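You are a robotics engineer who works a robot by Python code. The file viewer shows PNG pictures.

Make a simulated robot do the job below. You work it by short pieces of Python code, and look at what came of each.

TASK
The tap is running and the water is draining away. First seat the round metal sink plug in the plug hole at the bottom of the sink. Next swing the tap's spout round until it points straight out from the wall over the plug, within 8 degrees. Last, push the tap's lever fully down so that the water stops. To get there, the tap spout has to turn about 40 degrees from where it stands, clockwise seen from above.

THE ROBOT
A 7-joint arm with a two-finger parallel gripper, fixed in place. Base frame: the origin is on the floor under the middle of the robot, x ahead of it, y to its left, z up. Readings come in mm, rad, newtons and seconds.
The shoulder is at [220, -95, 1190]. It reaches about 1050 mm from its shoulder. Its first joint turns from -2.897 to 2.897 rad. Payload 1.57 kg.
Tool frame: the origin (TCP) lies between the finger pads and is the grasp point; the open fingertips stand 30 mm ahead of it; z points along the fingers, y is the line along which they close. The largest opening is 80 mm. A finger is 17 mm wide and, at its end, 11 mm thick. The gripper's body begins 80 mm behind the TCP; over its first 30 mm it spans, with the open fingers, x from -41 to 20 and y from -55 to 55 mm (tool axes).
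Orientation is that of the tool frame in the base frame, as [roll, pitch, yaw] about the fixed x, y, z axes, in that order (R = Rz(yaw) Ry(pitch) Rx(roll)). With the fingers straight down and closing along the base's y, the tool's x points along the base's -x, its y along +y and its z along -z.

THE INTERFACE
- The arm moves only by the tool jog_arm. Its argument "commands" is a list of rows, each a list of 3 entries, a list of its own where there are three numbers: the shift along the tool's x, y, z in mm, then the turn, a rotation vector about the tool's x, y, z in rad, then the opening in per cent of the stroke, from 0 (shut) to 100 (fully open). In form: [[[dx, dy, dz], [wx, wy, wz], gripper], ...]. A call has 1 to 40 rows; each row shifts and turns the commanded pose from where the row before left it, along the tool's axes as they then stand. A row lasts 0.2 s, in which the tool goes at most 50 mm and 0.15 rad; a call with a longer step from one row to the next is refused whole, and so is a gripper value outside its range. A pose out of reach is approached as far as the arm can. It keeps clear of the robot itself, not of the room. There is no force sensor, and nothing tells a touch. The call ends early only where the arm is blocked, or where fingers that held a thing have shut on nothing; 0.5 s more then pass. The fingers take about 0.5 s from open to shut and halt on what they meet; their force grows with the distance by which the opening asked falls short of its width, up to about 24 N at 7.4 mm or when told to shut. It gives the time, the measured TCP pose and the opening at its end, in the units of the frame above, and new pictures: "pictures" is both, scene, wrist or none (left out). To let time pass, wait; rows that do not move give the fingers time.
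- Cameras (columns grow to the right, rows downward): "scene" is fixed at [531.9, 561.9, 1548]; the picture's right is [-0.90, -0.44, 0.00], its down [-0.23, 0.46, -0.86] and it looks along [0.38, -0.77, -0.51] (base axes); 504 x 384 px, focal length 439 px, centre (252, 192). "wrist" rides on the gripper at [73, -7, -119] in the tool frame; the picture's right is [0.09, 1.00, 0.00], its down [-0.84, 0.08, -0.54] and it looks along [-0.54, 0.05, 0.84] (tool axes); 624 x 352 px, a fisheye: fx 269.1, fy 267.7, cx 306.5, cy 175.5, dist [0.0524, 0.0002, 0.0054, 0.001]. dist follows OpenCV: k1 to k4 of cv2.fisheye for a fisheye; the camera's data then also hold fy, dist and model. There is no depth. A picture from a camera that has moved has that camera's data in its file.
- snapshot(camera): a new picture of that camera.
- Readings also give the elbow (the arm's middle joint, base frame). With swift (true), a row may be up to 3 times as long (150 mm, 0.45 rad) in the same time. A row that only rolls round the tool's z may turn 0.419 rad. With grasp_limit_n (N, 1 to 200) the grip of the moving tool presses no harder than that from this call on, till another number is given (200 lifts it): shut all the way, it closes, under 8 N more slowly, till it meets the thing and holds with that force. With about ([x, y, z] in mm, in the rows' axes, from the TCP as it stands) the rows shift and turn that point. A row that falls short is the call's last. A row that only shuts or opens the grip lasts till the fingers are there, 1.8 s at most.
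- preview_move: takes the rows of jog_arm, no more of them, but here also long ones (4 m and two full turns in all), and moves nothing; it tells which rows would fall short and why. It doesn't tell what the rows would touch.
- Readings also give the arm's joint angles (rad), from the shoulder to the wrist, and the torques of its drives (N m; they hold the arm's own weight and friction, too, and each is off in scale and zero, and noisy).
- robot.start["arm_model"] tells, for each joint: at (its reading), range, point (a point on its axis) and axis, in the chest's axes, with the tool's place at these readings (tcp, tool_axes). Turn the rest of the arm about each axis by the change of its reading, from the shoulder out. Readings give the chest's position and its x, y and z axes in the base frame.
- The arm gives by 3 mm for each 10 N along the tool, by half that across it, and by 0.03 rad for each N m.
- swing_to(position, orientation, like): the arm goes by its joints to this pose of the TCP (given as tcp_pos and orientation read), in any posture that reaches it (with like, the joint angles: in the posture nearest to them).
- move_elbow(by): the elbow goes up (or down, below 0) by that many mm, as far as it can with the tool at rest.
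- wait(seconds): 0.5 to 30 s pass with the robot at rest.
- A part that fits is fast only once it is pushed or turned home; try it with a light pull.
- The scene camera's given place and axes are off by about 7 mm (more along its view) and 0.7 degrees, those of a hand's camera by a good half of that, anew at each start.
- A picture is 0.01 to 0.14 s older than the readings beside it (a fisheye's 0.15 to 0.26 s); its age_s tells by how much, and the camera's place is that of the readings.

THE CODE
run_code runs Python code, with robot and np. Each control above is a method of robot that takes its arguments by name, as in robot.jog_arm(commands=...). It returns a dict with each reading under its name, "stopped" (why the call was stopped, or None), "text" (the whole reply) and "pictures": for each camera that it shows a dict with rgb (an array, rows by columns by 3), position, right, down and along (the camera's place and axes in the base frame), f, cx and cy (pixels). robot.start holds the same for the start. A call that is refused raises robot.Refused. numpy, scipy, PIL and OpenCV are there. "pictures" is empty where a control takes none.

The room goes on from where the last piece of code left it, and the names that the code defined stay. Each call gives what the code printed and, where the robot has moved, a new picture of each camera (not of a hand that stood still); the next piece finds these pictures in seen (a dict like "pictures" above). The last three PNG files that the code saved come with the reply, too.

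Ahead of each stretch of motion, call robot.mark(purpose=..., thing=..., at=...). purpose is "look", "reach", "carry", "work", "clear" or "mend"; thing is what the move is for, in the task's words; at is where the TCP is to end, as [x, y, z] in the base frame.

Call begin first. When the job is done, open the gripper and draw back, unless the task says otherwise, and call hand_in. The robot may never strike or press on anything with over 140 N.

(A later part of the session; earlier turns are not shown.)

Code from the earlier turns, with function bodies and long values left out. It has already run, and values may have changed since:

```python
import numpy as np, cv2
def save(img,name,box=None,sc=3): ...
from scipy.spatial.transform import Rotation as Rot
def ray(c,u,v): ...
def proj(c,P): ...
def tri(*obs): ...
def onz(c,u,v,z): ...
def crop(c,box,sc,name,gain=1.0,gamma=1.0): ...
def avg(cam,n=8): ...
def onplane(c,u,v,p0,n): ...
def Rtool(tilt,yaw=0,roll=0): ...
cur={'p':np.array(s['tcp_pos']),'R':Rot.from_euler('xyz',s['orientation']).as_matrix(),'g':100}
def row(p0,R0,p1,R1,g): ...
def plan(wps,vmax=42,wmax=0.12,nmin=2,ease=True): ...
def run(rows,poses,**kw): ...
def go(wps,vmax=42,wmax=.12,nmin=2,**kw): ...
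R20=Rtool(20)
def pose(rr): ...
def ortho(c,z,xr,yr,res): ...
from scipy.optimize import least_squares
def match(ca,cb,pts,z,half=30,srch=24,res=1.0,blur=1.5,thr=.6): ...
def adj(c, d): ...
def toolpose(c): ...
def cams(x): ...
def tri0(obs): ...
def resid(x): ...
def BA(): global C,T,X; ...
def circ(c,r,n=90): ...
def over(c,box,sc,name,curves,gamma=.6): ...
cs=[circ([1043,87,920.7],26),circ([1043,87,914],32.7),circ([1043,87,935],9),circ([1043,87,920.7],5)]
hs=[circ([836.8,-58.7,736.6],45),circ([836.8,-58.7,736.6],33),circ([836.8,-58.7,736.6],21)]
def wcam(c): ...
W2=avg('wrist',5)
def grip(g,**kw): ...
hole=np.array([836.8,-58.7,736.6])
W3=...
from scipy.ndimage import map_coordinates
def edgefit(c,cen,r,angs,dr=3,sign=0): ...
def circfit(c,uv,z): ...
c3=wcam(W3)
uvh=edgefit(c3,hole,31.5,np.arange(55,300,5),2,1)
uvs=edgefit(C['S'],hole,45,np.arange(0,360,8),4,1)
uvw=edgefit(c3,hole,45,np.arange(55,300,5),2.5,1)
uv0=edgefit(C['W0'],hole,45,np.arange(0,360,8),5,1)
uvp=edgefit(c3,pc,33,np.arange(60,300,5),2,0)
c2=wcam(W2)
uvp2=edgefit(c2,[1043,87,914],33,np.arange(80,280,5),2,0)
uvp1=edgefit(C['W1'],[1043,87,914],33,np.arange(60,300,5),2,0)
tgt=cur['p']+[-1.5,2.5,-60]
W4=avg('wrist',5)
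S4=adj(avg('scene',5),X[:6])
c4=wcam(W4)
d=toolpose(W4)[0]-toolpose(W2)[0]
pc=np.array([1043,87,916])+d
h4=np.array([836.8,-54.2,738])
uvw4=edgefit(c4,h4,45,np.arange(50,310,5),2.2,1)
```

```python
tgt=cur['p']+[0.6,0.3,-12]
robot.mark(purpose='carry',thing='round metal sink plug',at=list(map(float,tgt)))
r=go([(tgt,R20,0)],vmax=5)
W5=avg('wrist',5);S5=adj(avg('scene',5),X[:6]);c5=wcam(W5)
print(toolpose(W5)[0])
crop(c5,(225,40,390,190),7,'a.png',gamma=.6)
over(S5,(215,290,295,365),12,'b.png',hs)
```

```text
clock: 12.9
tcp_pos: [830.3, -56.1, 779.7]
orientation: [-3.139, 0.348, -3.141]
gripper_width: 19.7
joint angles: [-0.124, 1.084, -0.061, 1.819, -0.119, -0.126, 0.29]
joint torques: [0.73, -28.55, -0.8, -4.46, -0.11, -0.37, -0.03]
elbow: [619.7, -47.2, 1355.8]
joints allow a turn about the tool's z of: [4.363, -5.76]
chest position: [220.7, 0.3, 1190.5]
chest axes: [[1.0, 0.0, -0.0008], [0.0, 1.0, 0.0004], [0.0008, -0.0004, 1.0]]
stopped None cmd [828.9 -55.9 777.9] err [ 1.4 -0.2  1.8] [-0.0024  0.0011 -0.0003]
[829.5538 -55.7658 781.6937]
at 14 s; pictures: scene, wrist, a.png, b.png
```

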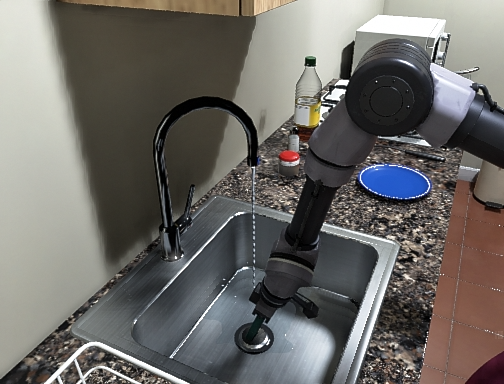

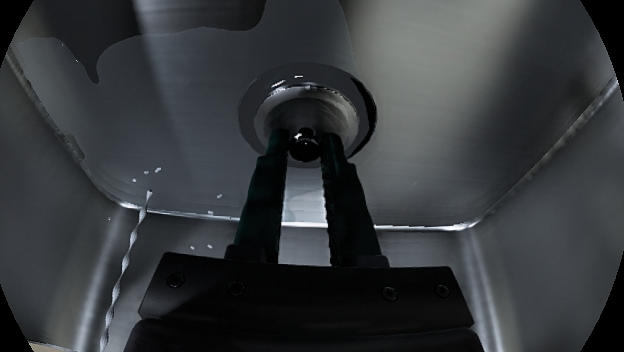

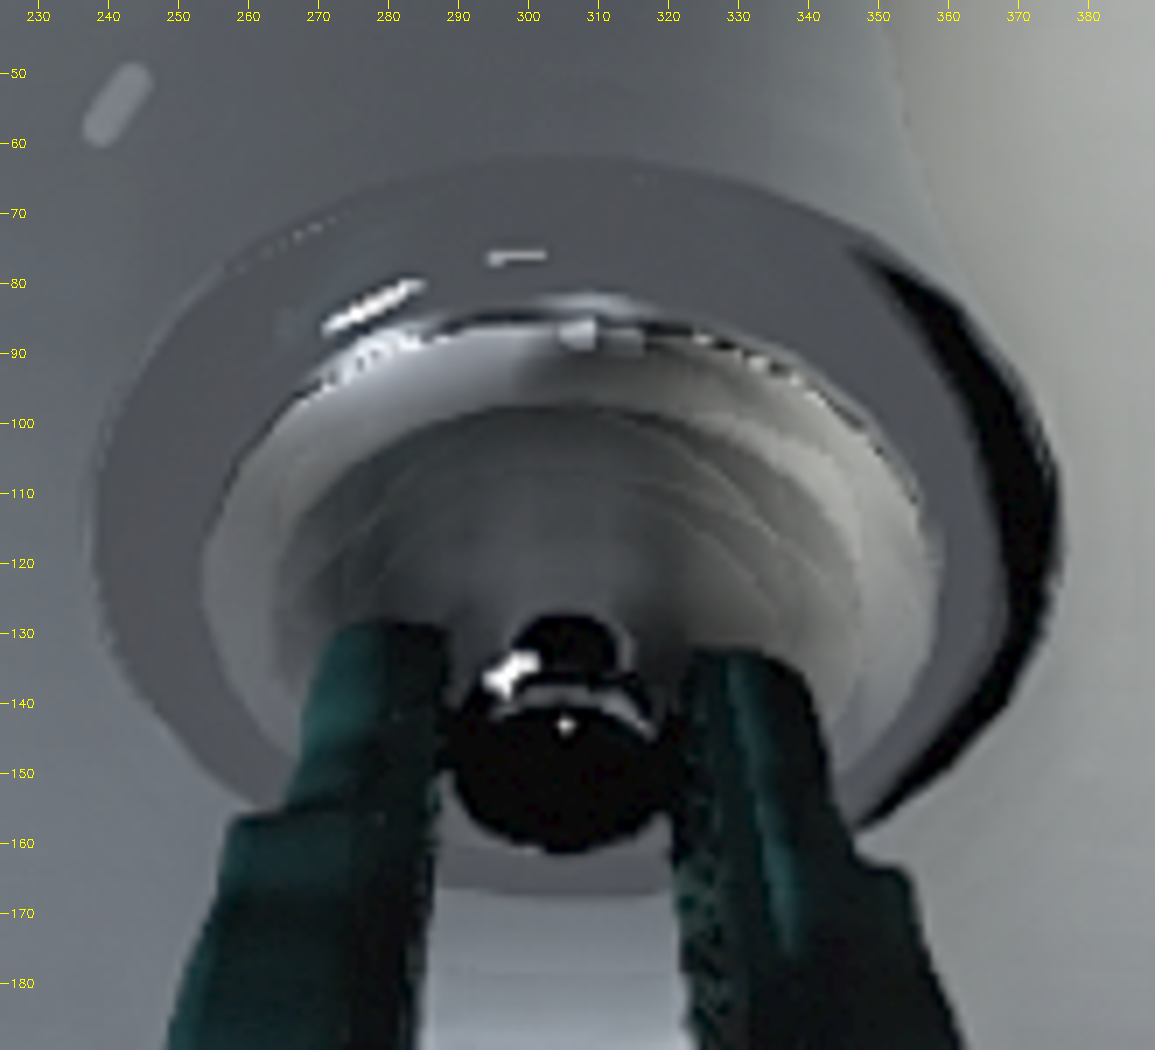

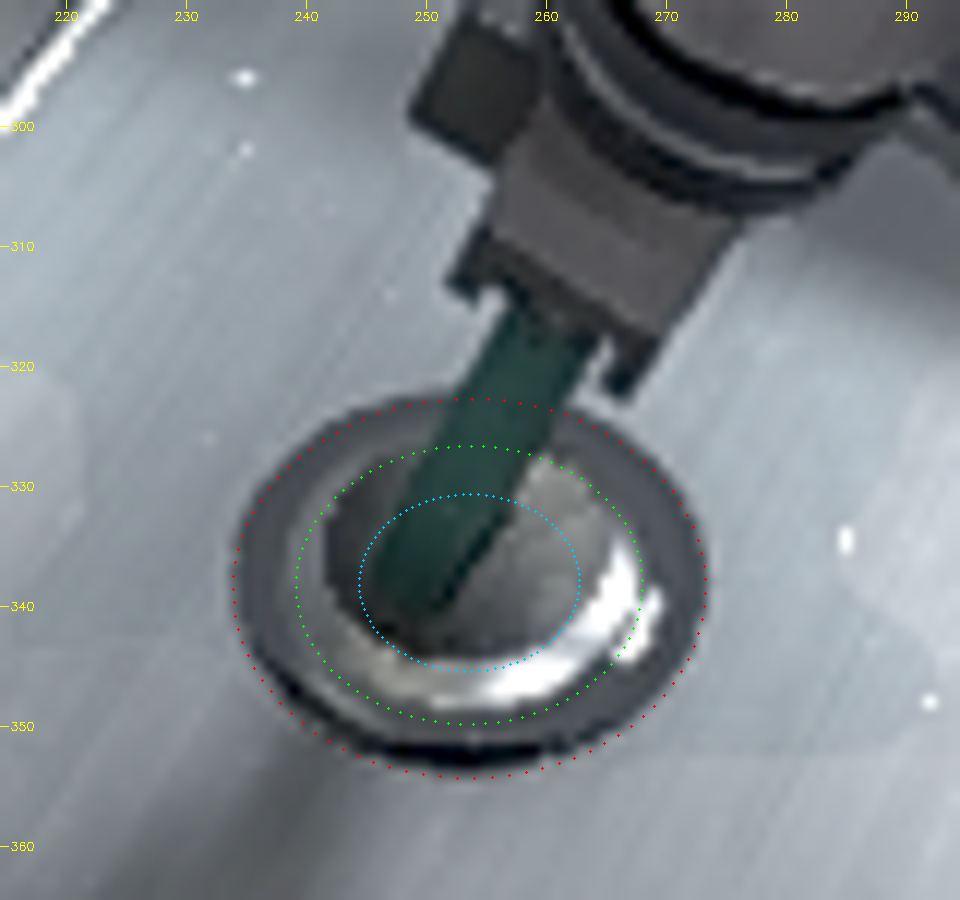

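```python
tgt=cur['p']+[0,0,-4.5]
robot.mark(purpose='work',thing='round metal sink plug',at=list(map(float,tgt)))
r=go([(tgt,R20,0)],vmax=5)
W6=avg('wrist',1);c6=wcam(W6)
print(toolpose(W6)[0])
crop(c6,(225,40,390,190),7,'a.png',gamma=.6)
for c,W in ((c5,W5),(c6,W6)):
    d=toolpose(W)[0]-toolpose(W2)[0];pc=np.array([1043,87,916])+d
    h=pc+[0,0,-5]
    print(circfit(c,edgefit(c,h,45,np.r_[-10:10:4,50:310:5],2.5,1),h[2]),circfit(c,edgefit(c,pc,33.5,np.arange(60,300,5),2,0),pc[2]))
```

```text
clock: 14.5
tcp_pos: [830.6, -56.1, 779.4]
orientation: [3.141, 0.352, 3.14]
gripper_width: 19.7
joint angles: [-0.122, 1.086, -0.061, 1.82, -0.117, -0.136, 0.291]
joint torques: [-0.63, -22.54, 0.14, -1.66, -0.08, 0.31, 0.06]
elbow: [618.3, -48.2, 1356.7]
joints allow a turn about the tool's z of: [4.363, -5.76]
chest position: [220.4, 0.8, 1189.3]
chest axes: [[1.0, 0.0001, -0.0006], [-0.0001, 1.0, 0.0004], [0.0006, -0.0004, 1.0]]
stopped None cmd [828.9 -55.9 773.4] err [ 1.7 -0.2  6. ] [ 0.0006 -0.0029 -0.0014]
[829.2285 -55.6641 781.3015]
(array([837.34, -55.54,  45.53]), np.float64(0.35)) (array([837.18, -55.69,  33.55]), np.float64(0.24))
(array([836.75, -55.32,  45.46]), np.float64(0.44)) (array([837.1 , -55.61,  33.59]), np.float64(0.22))
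at 15 s; pictures: scene, wrist, a.png
```

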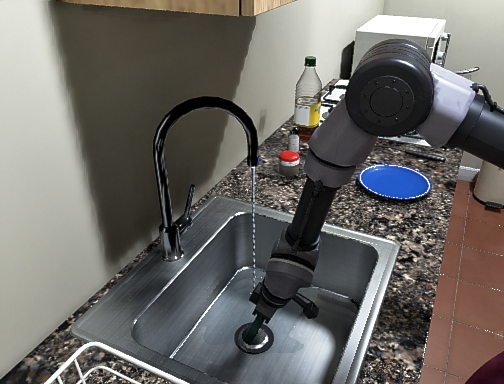

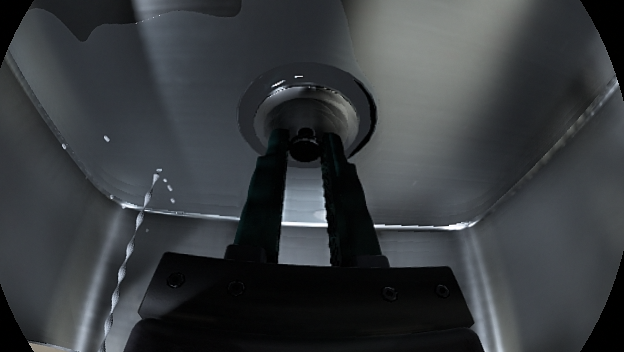

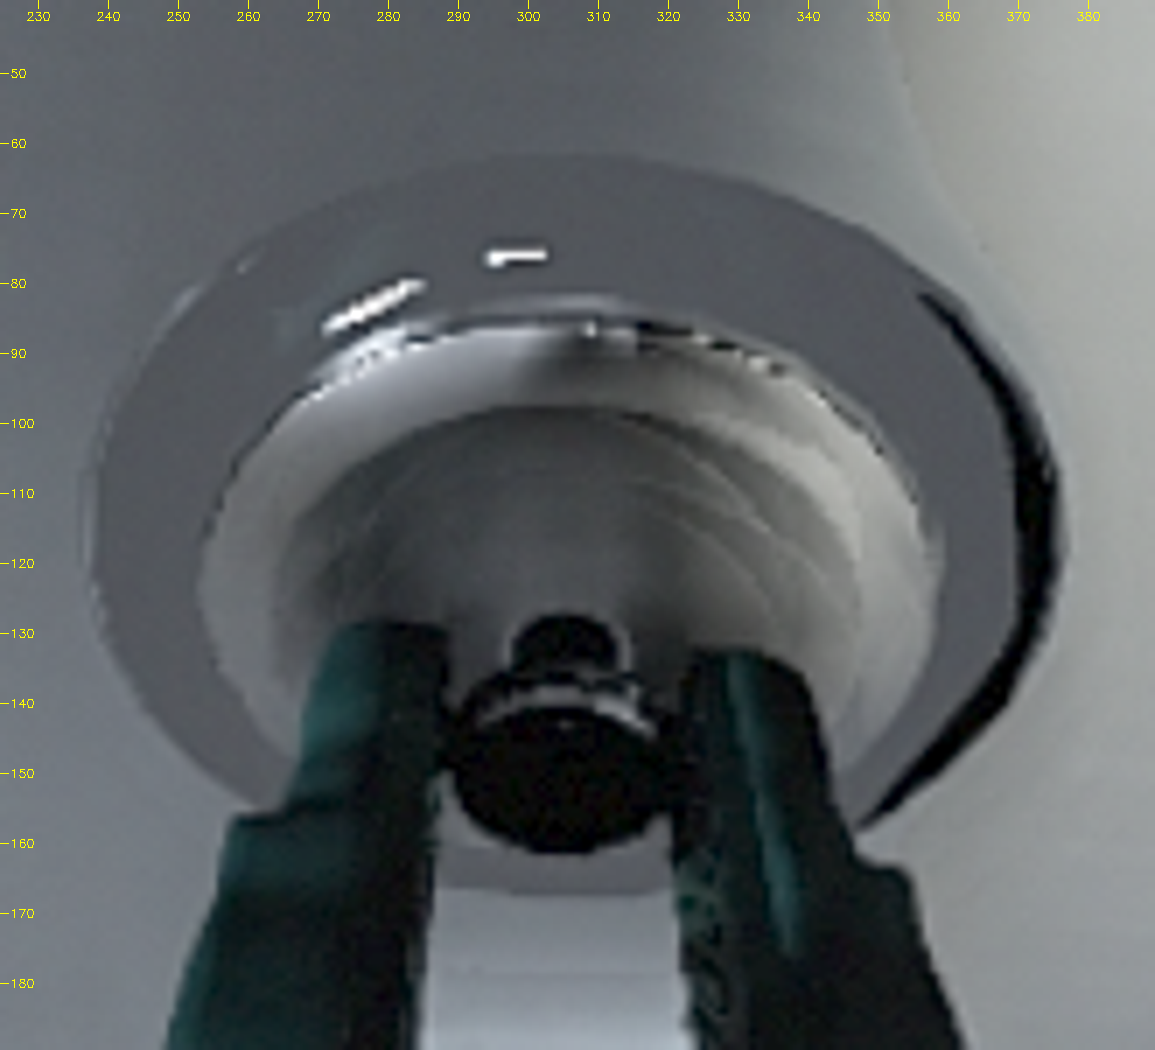

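```python
CS=C['S']
def vline(obs):
    A=[];b=[]
    for c,u,v in obs:
        o,d=ray(c,u,v);n=np.array([-d[1],d[0]])/np.hypot(d[0],d[1]);A.append(n);b.append(n@o[:2])
    A=np.array(A);b=np.array(b);x=np.linalg.lstsq(A,b,rcond=None)[0];return x.round(1),(A@x-b).round(1)
print('stream',vline([(CS,253,170),(CS,254.3,290),(c3,186,117),(c3,149,205),(c3,120,295)]))
print('column',vline([(CS,167.5,224),(CS,161.5,180),(C['W1'],126,145),(C['W1'],52,340),(C['W0'],256,259),(c2,52,205),(c2,15,300)]))
print('body top',tri0([(C['W1'],131,143),(CS,168.5,227.5),(c2,63,197)]))
print('red',tri0([(C['W1'],85,104),(CS,189.5,225.5),(c2,19,140),(C['W0'],236,243.5)]))
print('lever tip',tri((C['W1'],2.5,197),(CS,192.3,185)))
crop(c2,(0,110,120,230),9,'a.png',gamma=.5)
crop(CS,(145,85,275,265),7,'b.png',gamma=.6)
```

```text
stream (array([ 893.3, -177.6]), array([-0.4,  0.4,  0.5, -0.3, -0.2]))
column (array([1041.1,  -57.3]), array([-0.2, -0.6,  1.3, -0.9, -0.1,  1.2, -0.7]))
body top [1045.5429  -59.1977  983.1236]
red [1030.6371 -120.519   951.6879]
lever tip (array([1014.4, -122.7, 1063.5]), [0.5, 0.5])
at 15 s; pictures: a.png, b.png
```

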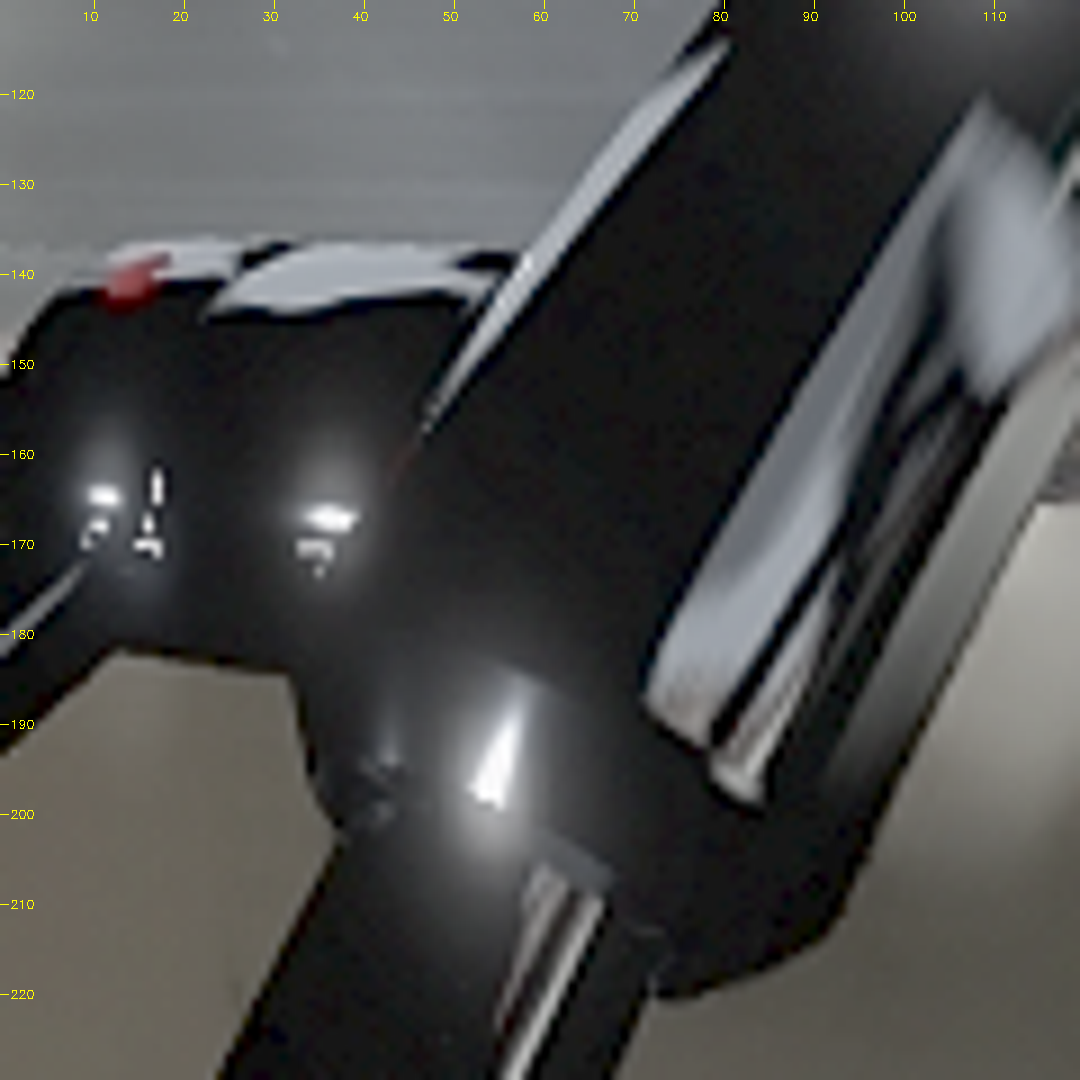

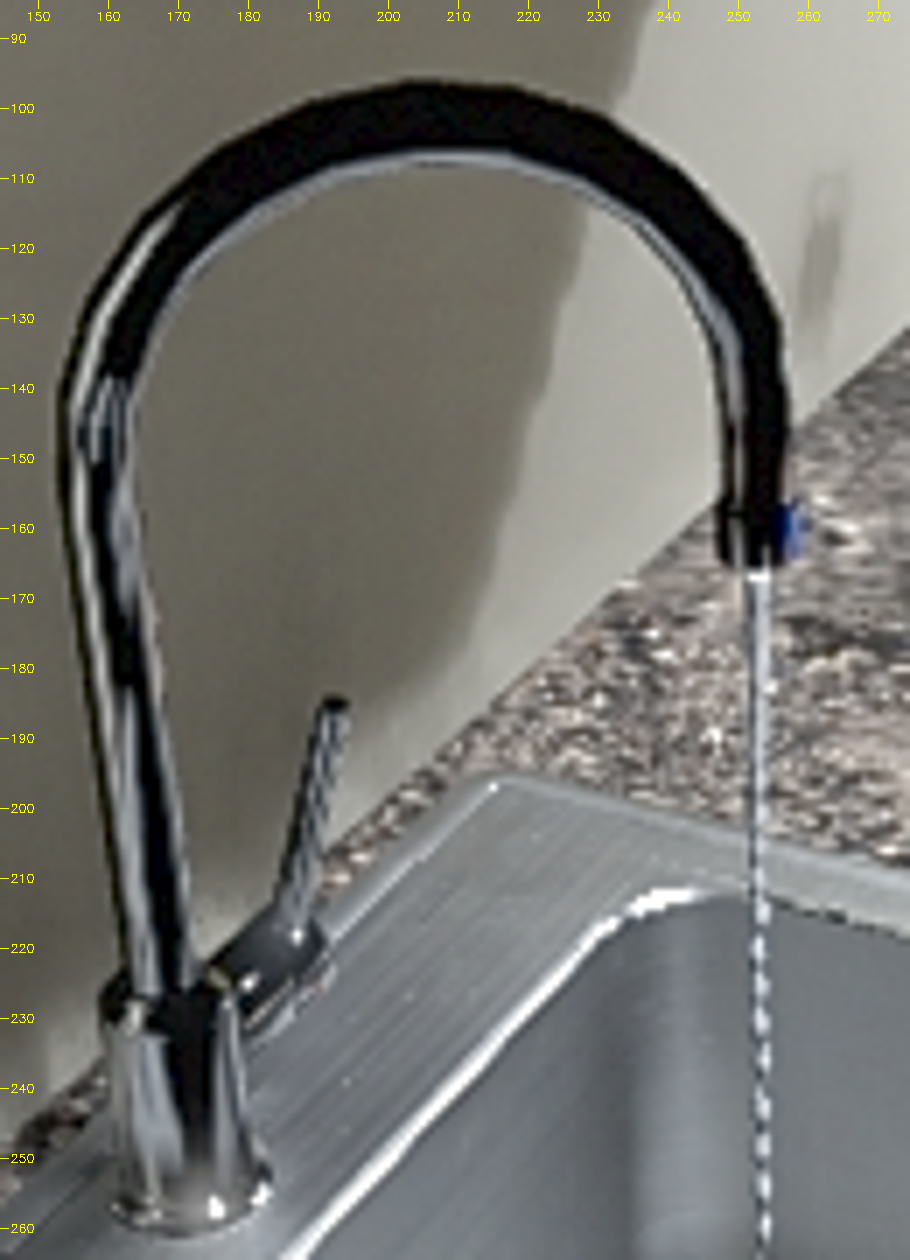

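```python
col=np.array([1041.5,-57.5,0]);out=np.array([893.3,-177.6,0])
a0=np.degrees(np.arctan2(*(col-out)[[1,0]]));print(a0,np.linalg.norm(col-out))
n=[-np.sin(np.radians(a0)),np.cos(np.radians(a0)),0]
for uv in [(253,164),(253,156),(252,140),(208,102)]: print(onplane(CS,*uv,col,n))
Rg=Rtool(80,a0);G=out+[0,0,1162];pre=G-Rg[:,2]*90
robot.mark(purpose='clear',thing='round metal sink plug',at=[829.,-56.,779.])
p=cur['p']+[0,0,5.5]
r=run([row(cur['p'],R20,p,R20,0),[[0,0,0],[0,0,0],50]],[(p,R20,50)])
robot.mark(purpose='reach',thing="tap's spout",at=list(map(float,G)))
r=go([([820,-57,845],Rtool(24),55),([795,-140,1010],Rtool(54,22),65),(pre,Rg,65)],vmax=40)
W7=avg('wrist',3);S7=adj(avg('scene',1),X[:6]);c7=wcam(W7);print(toolpose(W7)[0])
crop(c7,(150,0,470,270),4,'a.png',gamma=.6)
over(S7,(215,290,295,365),12,'b.png',hs)
```

```text
39.021009873339054 190.75442327767925
[ 893.6 -177.4 1115.9]
[ 893.5 -177.4 1134.6]
[ 894.9 -176.3 1171. ]
[ 960.7 -123.  1258.6]
clock: 15.8
tcp_pos: [830.5, -55.4, 779.3]
orientation: [3.14, 0.349, 3.14]
gripper_width: 39.3
joint angles: [-0.12, 1.089, -0.059, 1.819, -0.117, -0.133, 0.29]
joint torques: [0.19, -32.19, -0.82, -4.29, -0.16, -0.17, -0.02]
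elbow: [621.0, -47.9, 1356.6]
joints allow a turn about the tool's z of: [4.363, -5.76]
chest position: [223.0, -0.9, 1189.5]
chest axes: [[1.0, 0.0, -0.0011], [0.0, 1.0, 0.0005], [0.0011, -0.0005, 1.0]]
stopped None cmd [828.9 -55.9 778.9] err [1.6 0.5 0.4] [ 0.0015  0.0001 -0.001 ]
clock: 20.0
tcp_pos: [825.6, -233.2, 1175.8]
orientation: [-3.134, 1.393, -2.461]
gripper_width: 52.1
joint angles: [0.728, 0.609, 0.202, 1.998, -1.044, -1.358, 0.906]
joint torques: [-0.19, -26.74, 2.22, -6.67, 0.37, -0.42, -0.02]
elbow: [433.8, -276.6, 1524.6]
joints allow a turn about the tool's z of: [2.094, -5.236]
chest position: [220.5, -0.7, 1189.4]
chest axes: [[1.0, 0.0, -0.001], [0.0, 1.0, 0.0012], [0.001, -0.0012, 1.0]]
stopped None cmd [ 824.4 -233.4 1177.6] err [ 1.2  0.2 -1.8] [-0.0031  0.0017 -0.0079]
[ 827.729  -234.2517 1176.6465]
at 21 s; pictures: scene, wrist, a.png, b.png
```

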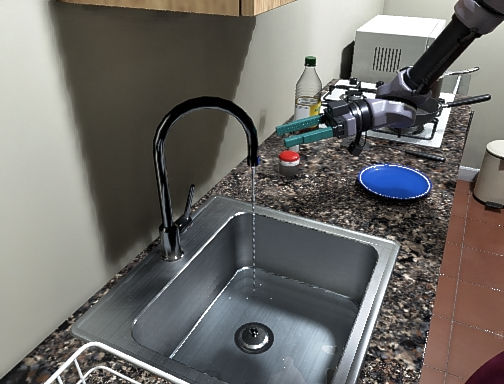

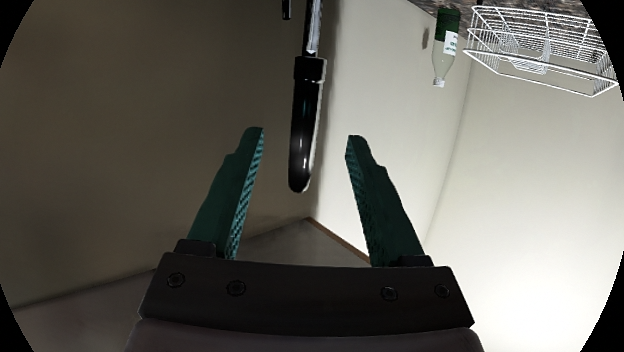

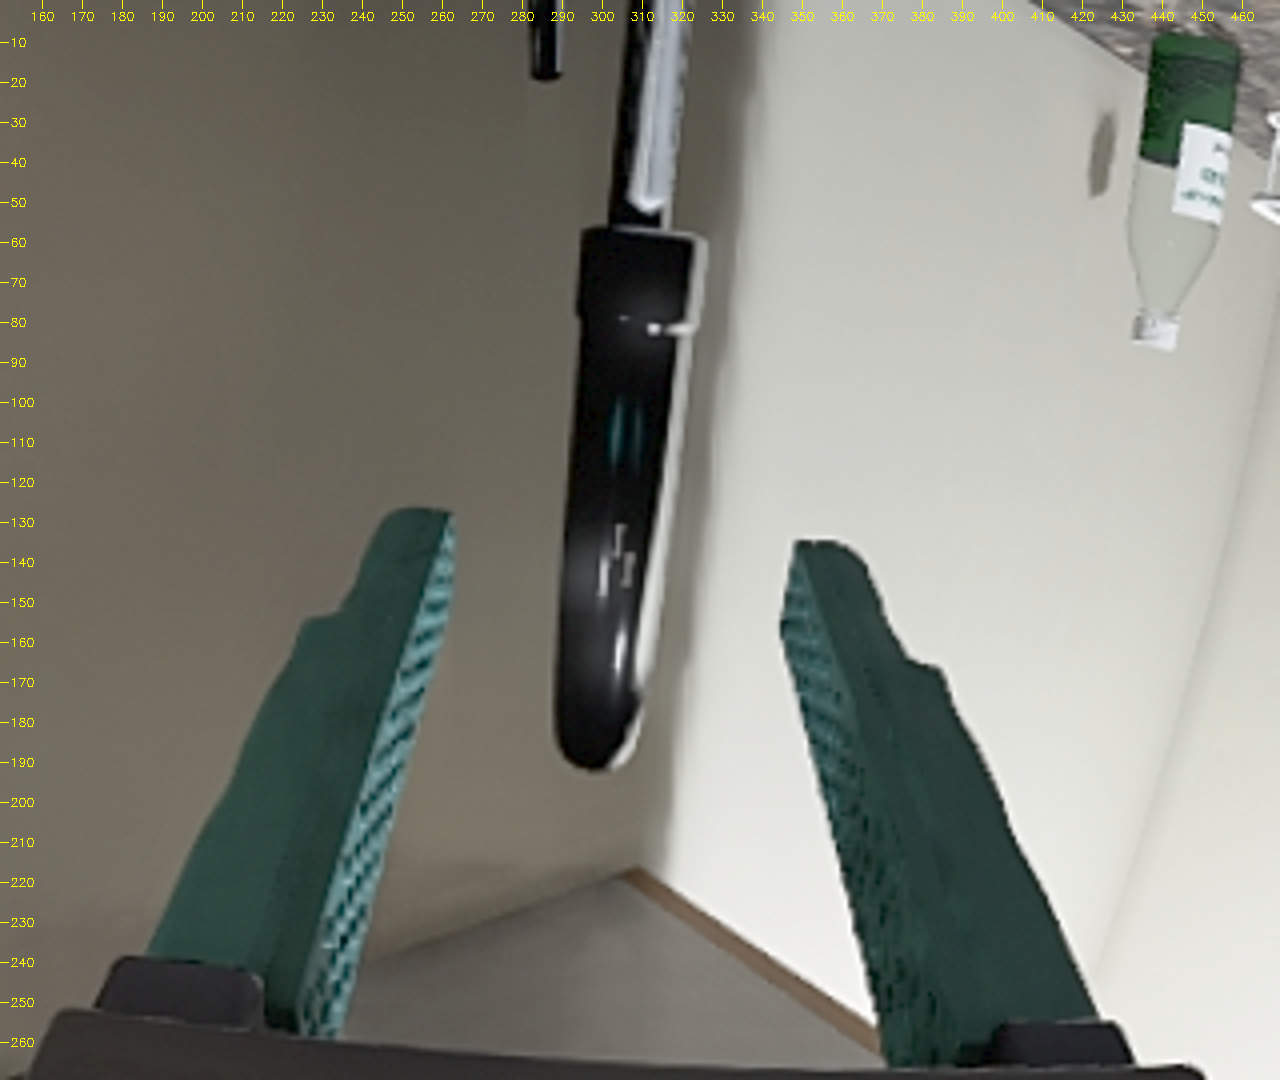

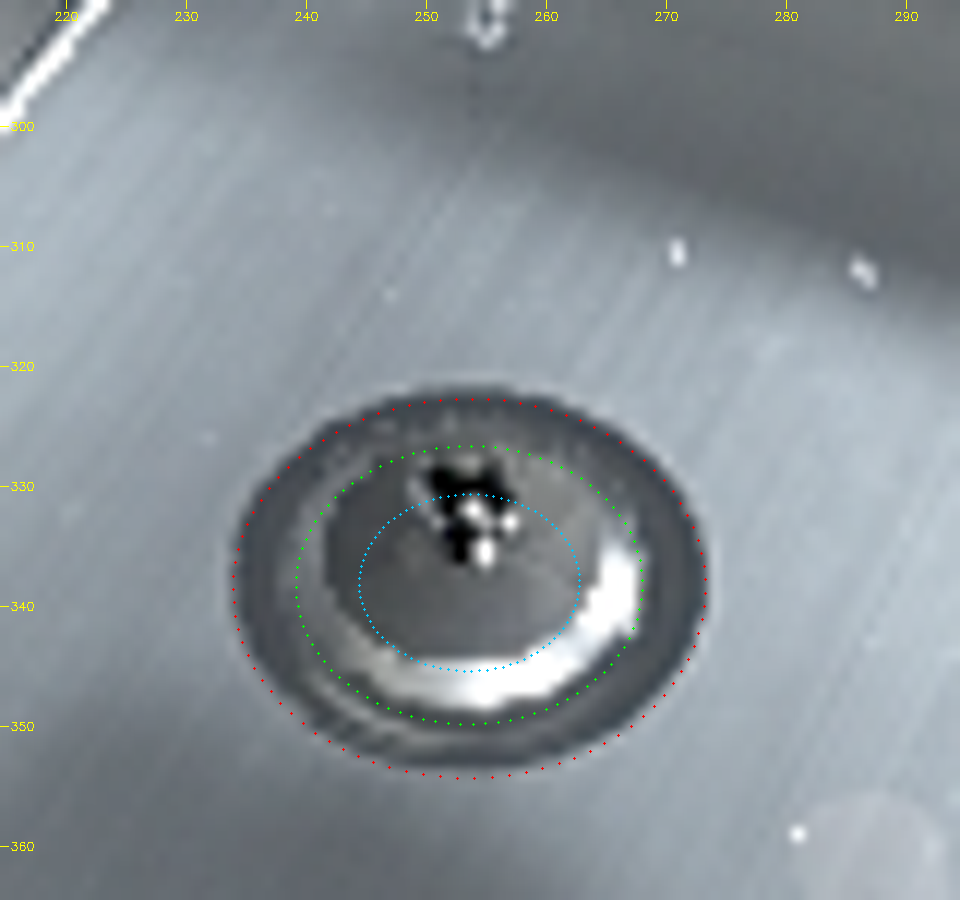

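```python
print('lever tip',tri((C['W1'],2.5,197),(CS,192.3,185),(c7,285.5,18)))
o7=tri((c7,310.5,57),(CS,253,163.5));print('outlet',o7, 'in tool',toolpose(W7)[1].T@(o7[0]-toolpose(W7)[0]))
G2=G-Rg[:,2]*6
robot.mark(purpose='reach',thing="tap's spout",at=list(map(float,G2)))
r=go([(G2,Rg,55)],vmax=30)
r=grip(0,grasp_limit_n=14,pictures='both')
Wg=r['pictures']['wrist'];Sg=r['pictures']['scene']
def arc(center,axis,ang,n,g):
    w=np.ones(n);w[0]=w[-1]=.35;w[1]=w[-2]=.75;t=np.cumsum(w)/w.sum()
    rows=[];poses=[];p,R=cur['p'],cur['R']
    for ti in t:
        Q=Rot.from_rotvec(np.array(axis,float)*np.radians(ang)*ti).as_matrix()
        p1=center+Q@(cur['p']-center);R1=Q@cur['R'];rows.append(row(p,R,p1,R1,g));p,R=p1,R1;poses.append((p,R,g))
    return rows,poses
if 17<r['gripper_width']<28:
    rows,poses=arc(col,[0,0,1],-39.3,12,0)
    pv=robot.preview_move(commands=rows)['text'];print(pv)
    if 'every row' in pv:
        robot.mark(purpose='work',thing="tap's spout",at=list(map(float,poses[-1][0])))
        r=run(rows,poses)
```

```text
lever tip (array([1014.6, -122.9, 1064. ]), [0.6, 0.8, 0.9])
outlet (array([ 894.8, -179.7, 1116.2]), [0.4, 0.4]) in tool [44.1265  0.5188 95.8146]
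clock: 22.7
tcp_pos: [890.9, -181.3, 1161.2]
orientation: [3.123, 1.393, -2.481]
gripper_width: 44.2
joint angles: [0.604, 0.688, 0.236, 1.895, -0.984, -1.236, 0.857]
joint torques: [-0.46, -28.54, 2.73, -6.93, 0.32, -0.41, -0.02]
elbow: [477.1, -259.5, 1502.4]
joints allow a turn about the tool's z of: [2.269, -5.585]
chest position: [220.6, -0.6, 1189.4]
chest axes: [[1.0, 0.0, -0.001], [0.0, 1.0, 0.0011], [0.001, -0.0011, 1.0]]
stopped None cmd [ 888.7 -181.3 1163. ] err [ 2.2  0.  -1.8] [ 0.0005  0.0046 -0.0021]
clock: 24.1
tcp_pos: [890.7, -181.1, 1160.9]
orientation: [3.128, 1.393, -2.475]
gripper_width: 23.1
joint angles: [0.604, 0.688, 0.234, 1.897, -0.984, -1.234, 0.855]
joint torques: [-0.42, -30.26, 3.21, -7.51, 0.51, -0.7, 0.06]
elbow: [475.4, -261.4, 1501.7]
joints allow a turn about the tool's z of: [2.269, -5.585]
chest position: [220.6, -0.7, 1189.4]
chest axes: [[1.0, 0.0, -0.001], [0.0, 1.0, 0.0012], [0.001, -0.0012, 1.0]]
stopped None cmd [ 888.7 -181.3 1163. ] err [ 2.   0.2 -2.1] [-0.0002  0.004  -0.0011]
every row is in reach
clock: 27.4
tcp_pos: [844.1, -57.0, 1161.1]
orientation: [3.14, 1.394, 3.136]
gripper_width: 23.1
joint angles: [0.183, 0.517, 0.33, 2.32, 0.51, -1.281, 0.145]
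joint torques: [-0.72, -24.12, 2.81, -7.28, -0.61, -1.13, 0.05]
elbow: [466.4, -126.9, 1548.7]
joints allow a turn about the tool's z of: [4.538, -5.585]
chest position: [220.3, -1.1, 1189.5]
chest axes: [[1.0, 0.0, -0.001], [0.0, 1.0, 0.0006], [0.001, -0.0006, 1.0]]
stopped None cmd [ 844.8  -56.5 1163. ] err [-0.7 -0.5 -1.9] [0.0003 0.0023 0.0008]
at 28 s; pictures: scene, wrist
```

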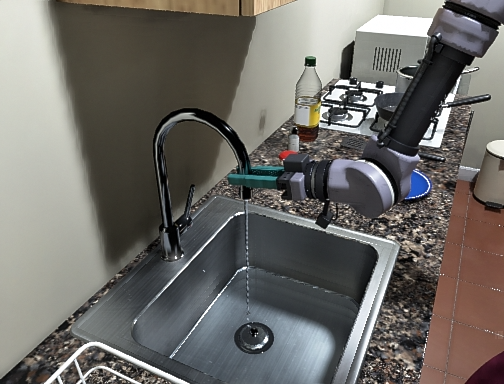

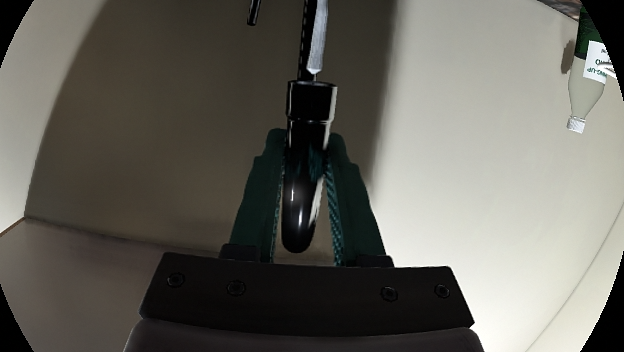

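```python
c8=wcam(seen['wrist']);S8=adj(seen['scene'],X[:6])
o8=tri((c8,312,82),(S8,246,198))[0];print('outlet',o8,np.degrees(np.arctan2(*(col-o8)[[1,0]])))
print('lever tip',tri((C['W1'],2.5,197),(CS,192.3,185),(c7,285.5,18),(c8,251.3,24.5)))
def line3(obs):
    N=[];b=[]
    for c,u1,u2 in obs:
        o,d1=ray(c,*u1);_,d2=ray(c,*u2);n=np.cross(d1,d2);w=np.linalg.norm(n)*c['f'];n/=np.linalg.norm(n);N.append(n*w)
    d=np.linalg.svd(np.array(N))[2][-1];return d*np.sign(d[2])
print('dir',line3([(C['W1'],(2.5,197),(79,128)),(CS,(192.3,185),(186.3,217.5)),(c7,(285.5,18),(285.7,0)),(c8,(251.3,24.5),(256,0)),(C['W0'],(231.5,258),(235,249))]))
print('root',tri((C['W1'],80,127.5),(CS,186.3,217.5),(C['W0'],235,248.5)))
print('hub',onplane(C['W1'],91,120.5,col,[1,0,0]),onplane(c2,20,160,col,[1,0,0]),onplane(C['W0'],242,249.3,col,[1,0,0]))
def circy(c,r,n=60):
    t=np.linspace(0,2*np.pi,n);return np.array(c)+r*np.stack([np.cos(t),0*t,np.sin(t)],1)
hub=np.array([1041.5,-121,962.]);tip=np.array([1014.6,-122.5,1064])
M=[np.linspace(hub,tip,40),circy(hub+[0,-10,0],18),circy(hub+[0,10,0],18),circ([1041.5,-57.5,985],21)]
over(C['W1'],(0,50,200,220),7,'a.png',M)
over(CS,(150,170,220,265),12,'b.png',M)
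over(C['W0'],(220,225,280,270),16,'c.png',M)
```

```text
outlet [ 847.9  -56.1 1114.9] -0.41432176211021643
lever tip (array([1014.5, -122.2, 1064.7]), [0.9, 1.3, 1.0, 1.7])
dir [-0.2399 -0.0594  0.969 ]
root (array([1034.9, -117.3,  973. ]), [3.1, 1.9, 4.6])
hub [1041.5 -115.   961.4] [1041.5 -118.8  961.7] [1041.5  -99.4  961.9]
at 28 s; pictures: a.png, b.png, c.png
```

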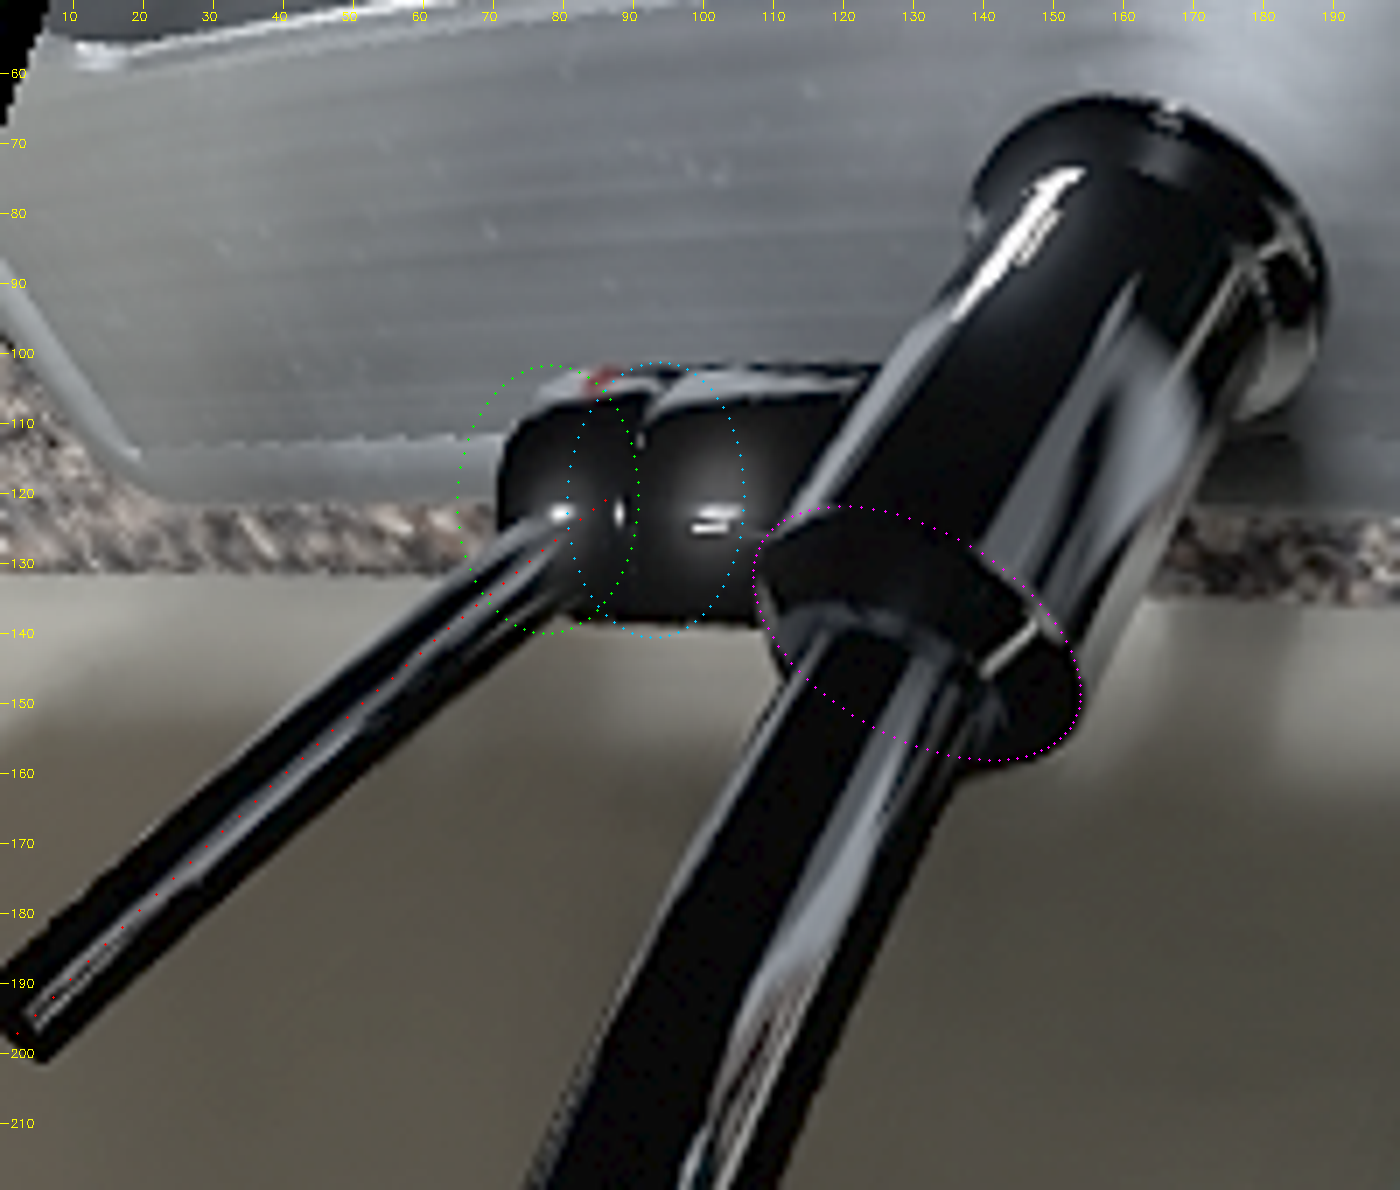

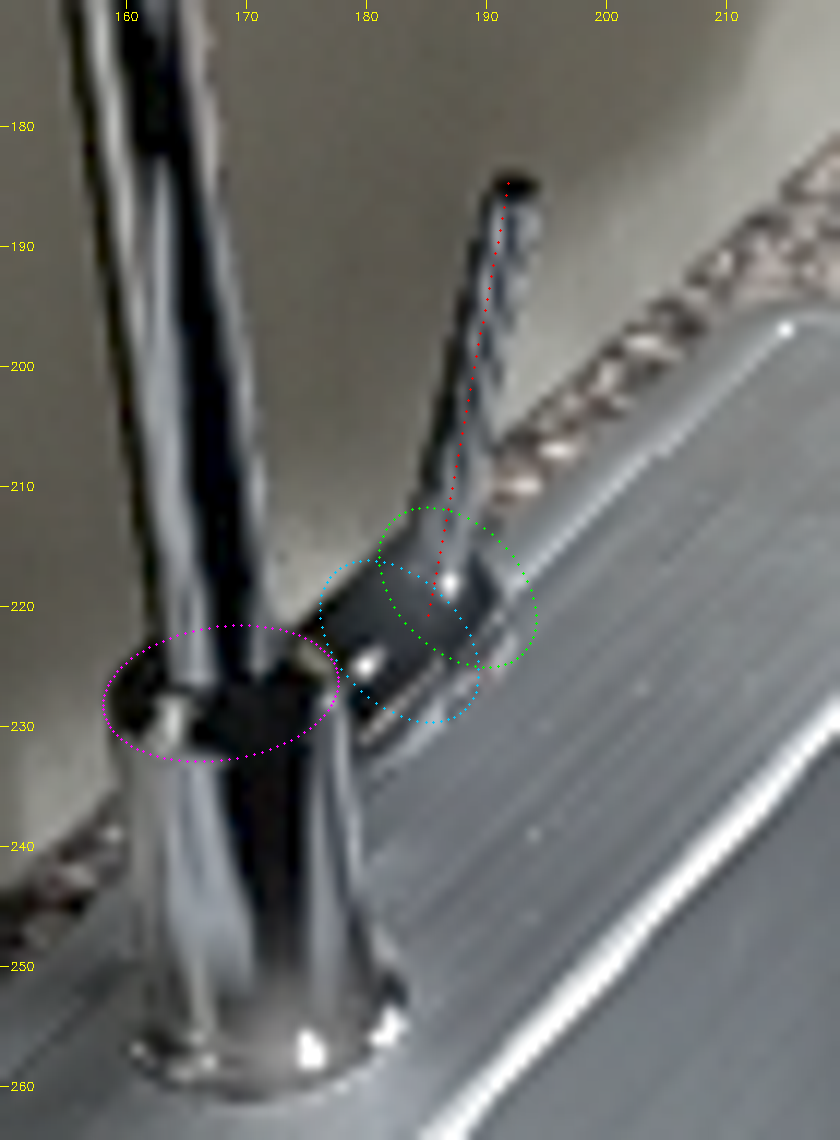

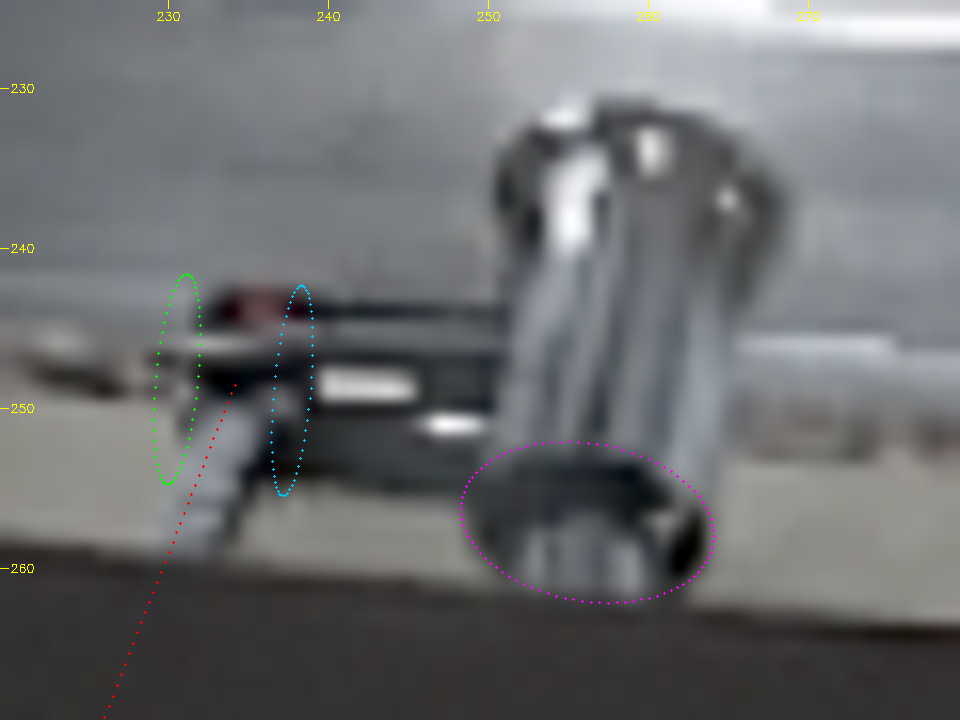

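```python
piv=np.array([1041.5,-117,961.])
def ldir(th):
    t=np.radians(th);v=np.array([-np.sin(t),-0.05,np.cos(t)]);return v/np.linalg.norm(v)
Rl=Rtool(68,62)
def gap(p,R,th):
    Q=(piv+np.linspace(20,107,175)[:,None]*ldir(th)-p)@R
    hy=11+np.clip(30-Q[:,2],0,100)*0.12
    D=np.stack([np.maximum(abs(Q[:,0])-8.5,0),np.maximum(abs(Q[:,1])-hy,0),np.maximum(Q[:,2]-30,0)],1)
    return np.linalg.norm(D,axis=1).min()-5.5
from scipy.optimize import brentq
def pushpose(th,rad=88):
    t=np.radians(th);m=np.array([np.cos(t),0,np.sin(t)]);b=piv+rad*ldir(th)-Rl[:,2]*14
    return b+m*brentq(lambda s_:gap(b+m*s_,Rl,th),0,60)
for th in (8,14.5,30,45,60,75,90): print(th,pushpose(th).round(1))
P0=pushpose(9)
robot.mark(purpose='clear',thing="tap's spout",at=[785.,-62.,1170.])
r=grip(55,grasp_limit_n=200)
Rs=cur['R']
robot.mark(purpose='reach',thing="tap's lever",at=list(map(float,P0)))
wps=[([788,-58,1171],Rs,55),([790,-140,1160],Rtool(78,14),40),([900,-205,1115],Rtool(73,40),0),(P0+[-3,-62,18],Rl,0),(P0,Rl,0)]
rows,poses=plan(wps,40)
# clearance of fingers and body to the spout and the lever along the way
sp=np.vstack([np.linspace([1041.5,-57.5,910],[1041.5,-57.5,1165],30),[[946+95.5*np.cos(a),-57,1165+95*np.sin(a)] for a in np.linspace(0,np.pi,40)],np.linspace([850,-56.5,1165],[850,-56.5,740],60)])
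def clr(p,R,g):
    Q=(sp-p)@R;o=g*.4;res=[]
    for lo,hi in (([-8.5,o,-80],[8.5,o+16,30]),([-8.5,-o-16,-80],[8.5,-o,30]),([-50,-60,-280],[95,60,-80])):
        res.append(np.linalg.norm(np.maximum(np.maximum(np.array(lo)-Q,Q-hi),0),axis=1).min()-12.5)
    return np.round(res)
for p,R,g in poses: print(p.round(),round(g),clr(p,R,g),round(gap(p,R,14.5)))
ok=min(clr(*q).min() for q in poses)>5 and min(gap(q[0],q[1],14.5) for q in poses)>4
print(ok)
if ok:
    r=go(wps,vmax=40)
    W9=avg('wrist',1);c9=wcam(W9);S9=adj(avg('scene',3),X[:6]);print(toolpose(W9)[0])
    L=lambda th:piv+np.linspace(0,107,40)[:,None]*ldir(th)
    over(c9,(220,0,420,200),5,'a.png',[L(14.5)])
    over(S9,(150,150,270,265),9,'b.png',[L(14.5)])
```

```text
8 [1045.3 -132.9 1056.4]
14.5 [1035.2 -132.9 1057. ]
30 [1010.7 -132.9 1053.5]
45 [ 988.  -132.9 1043.1]
60 [ 968.5 -132.9 1026.2]
75 [ 954.5 -132.9 1004. ]
90 [ 947.5 -132.9  984.2]
clock: 29.3
tcp_pos: [846.5, -56.9, 1160.4]
orientation: [3.137, 1.393, 3.132]
gripper_width: 44.1
joint angles: [0.183, 0.518, 0.328, 2.314, 0.508, -1.276, 0.143]
joint torques: [0.67, -23.77, 1.91, -5.38, -0.37, -0.72, 0.0]
elbow: [467.9, -129.0, 1549.1]
joints allow a turn about the tool's z of: [4.538, -5.585]
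chest position: [220.3, -1.0, 1189.5]
chest axes: [[1.0, 0.0, -0.001], [0.0, 1.0, 0.0006], [0.001, -0.0006, 1.0]]
stopped None cmd [ 844.8  -56.5 1163. ] err [ 1.7 -0.4 -2.6] [ 0.0008  0.0033 -0.0002]
[ 826.  -57. 1166.] 55 [ 9.  9. 90.] 186
[ 794.  -57. 1170.] 55 [ 21.  22. 123.] 215
[ 788.  -71. 1170.] 51 [ 21.  32. 129.] 217
[ 789. -119. 1164.] 44 [ 31.  66. 135.] 209
[ 793. -150. 1157.] 36 [ 54.  88. 144.] 204
[ 812. -173. 1147.] 26 [ 70. 101. 142.] 187
[ 844. -191. 1134.] 16 [ 88. 115. 136.] 160
[ 880. -203. 1122.] 6 [109. 129. 134.] 131
[ 915. -205. 1111.] 0 [126. 142. 134.] 102
[ 960. -204. 1100.] 0 [121. 125. 140.] 68
[1006. -201. 1089.] 0 [101. 107. 159.] 46
[1036. -197. 1079.] 0 [ 92. 101. 167.] 46
[1042. -183. 1068.] 0 [ 78.  86. 153.] 36
[1044. -150. 1060.] 0 [ 45.  55. 124.] 16
[1044. -133. 1057.] 0 [ 28.  38. 108.] 7
True
clock: 33.0
tcp_pos: [1045.1, -135.2, 1055.4]
orientation: [3.136, 1.186, -2.06]
gripper_width: 0.1
joint angles: [0.356, 1.176, 0.133, 0.986, -1.532, -1.361, 1.466]
joint torques: [0.36, -39.97, 2.06, -9.59, 0.59, 0.02, 0.0]
elbow: [613.0, -236.5, 1322.2]
joints allow a turn about the tool's z of: [1.396, -4.363]
chest position: [220.6, -1.6, 1189.5]
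chest axes: [[1.0, -0.0001, -0.0012], [0.0001, 1.0, 0.0011], [0.0012, -0.0011, 1.0]]
stopped None cmd [1043.8 -132.9 1056.6] err [ 1.3 -2.3 -1.2] [0.0003 0.0022 0.0047]
[1044.561  -133.6195 1056.8079]
at 34 s; pictures: scene, wrist, a.png, b.png
```

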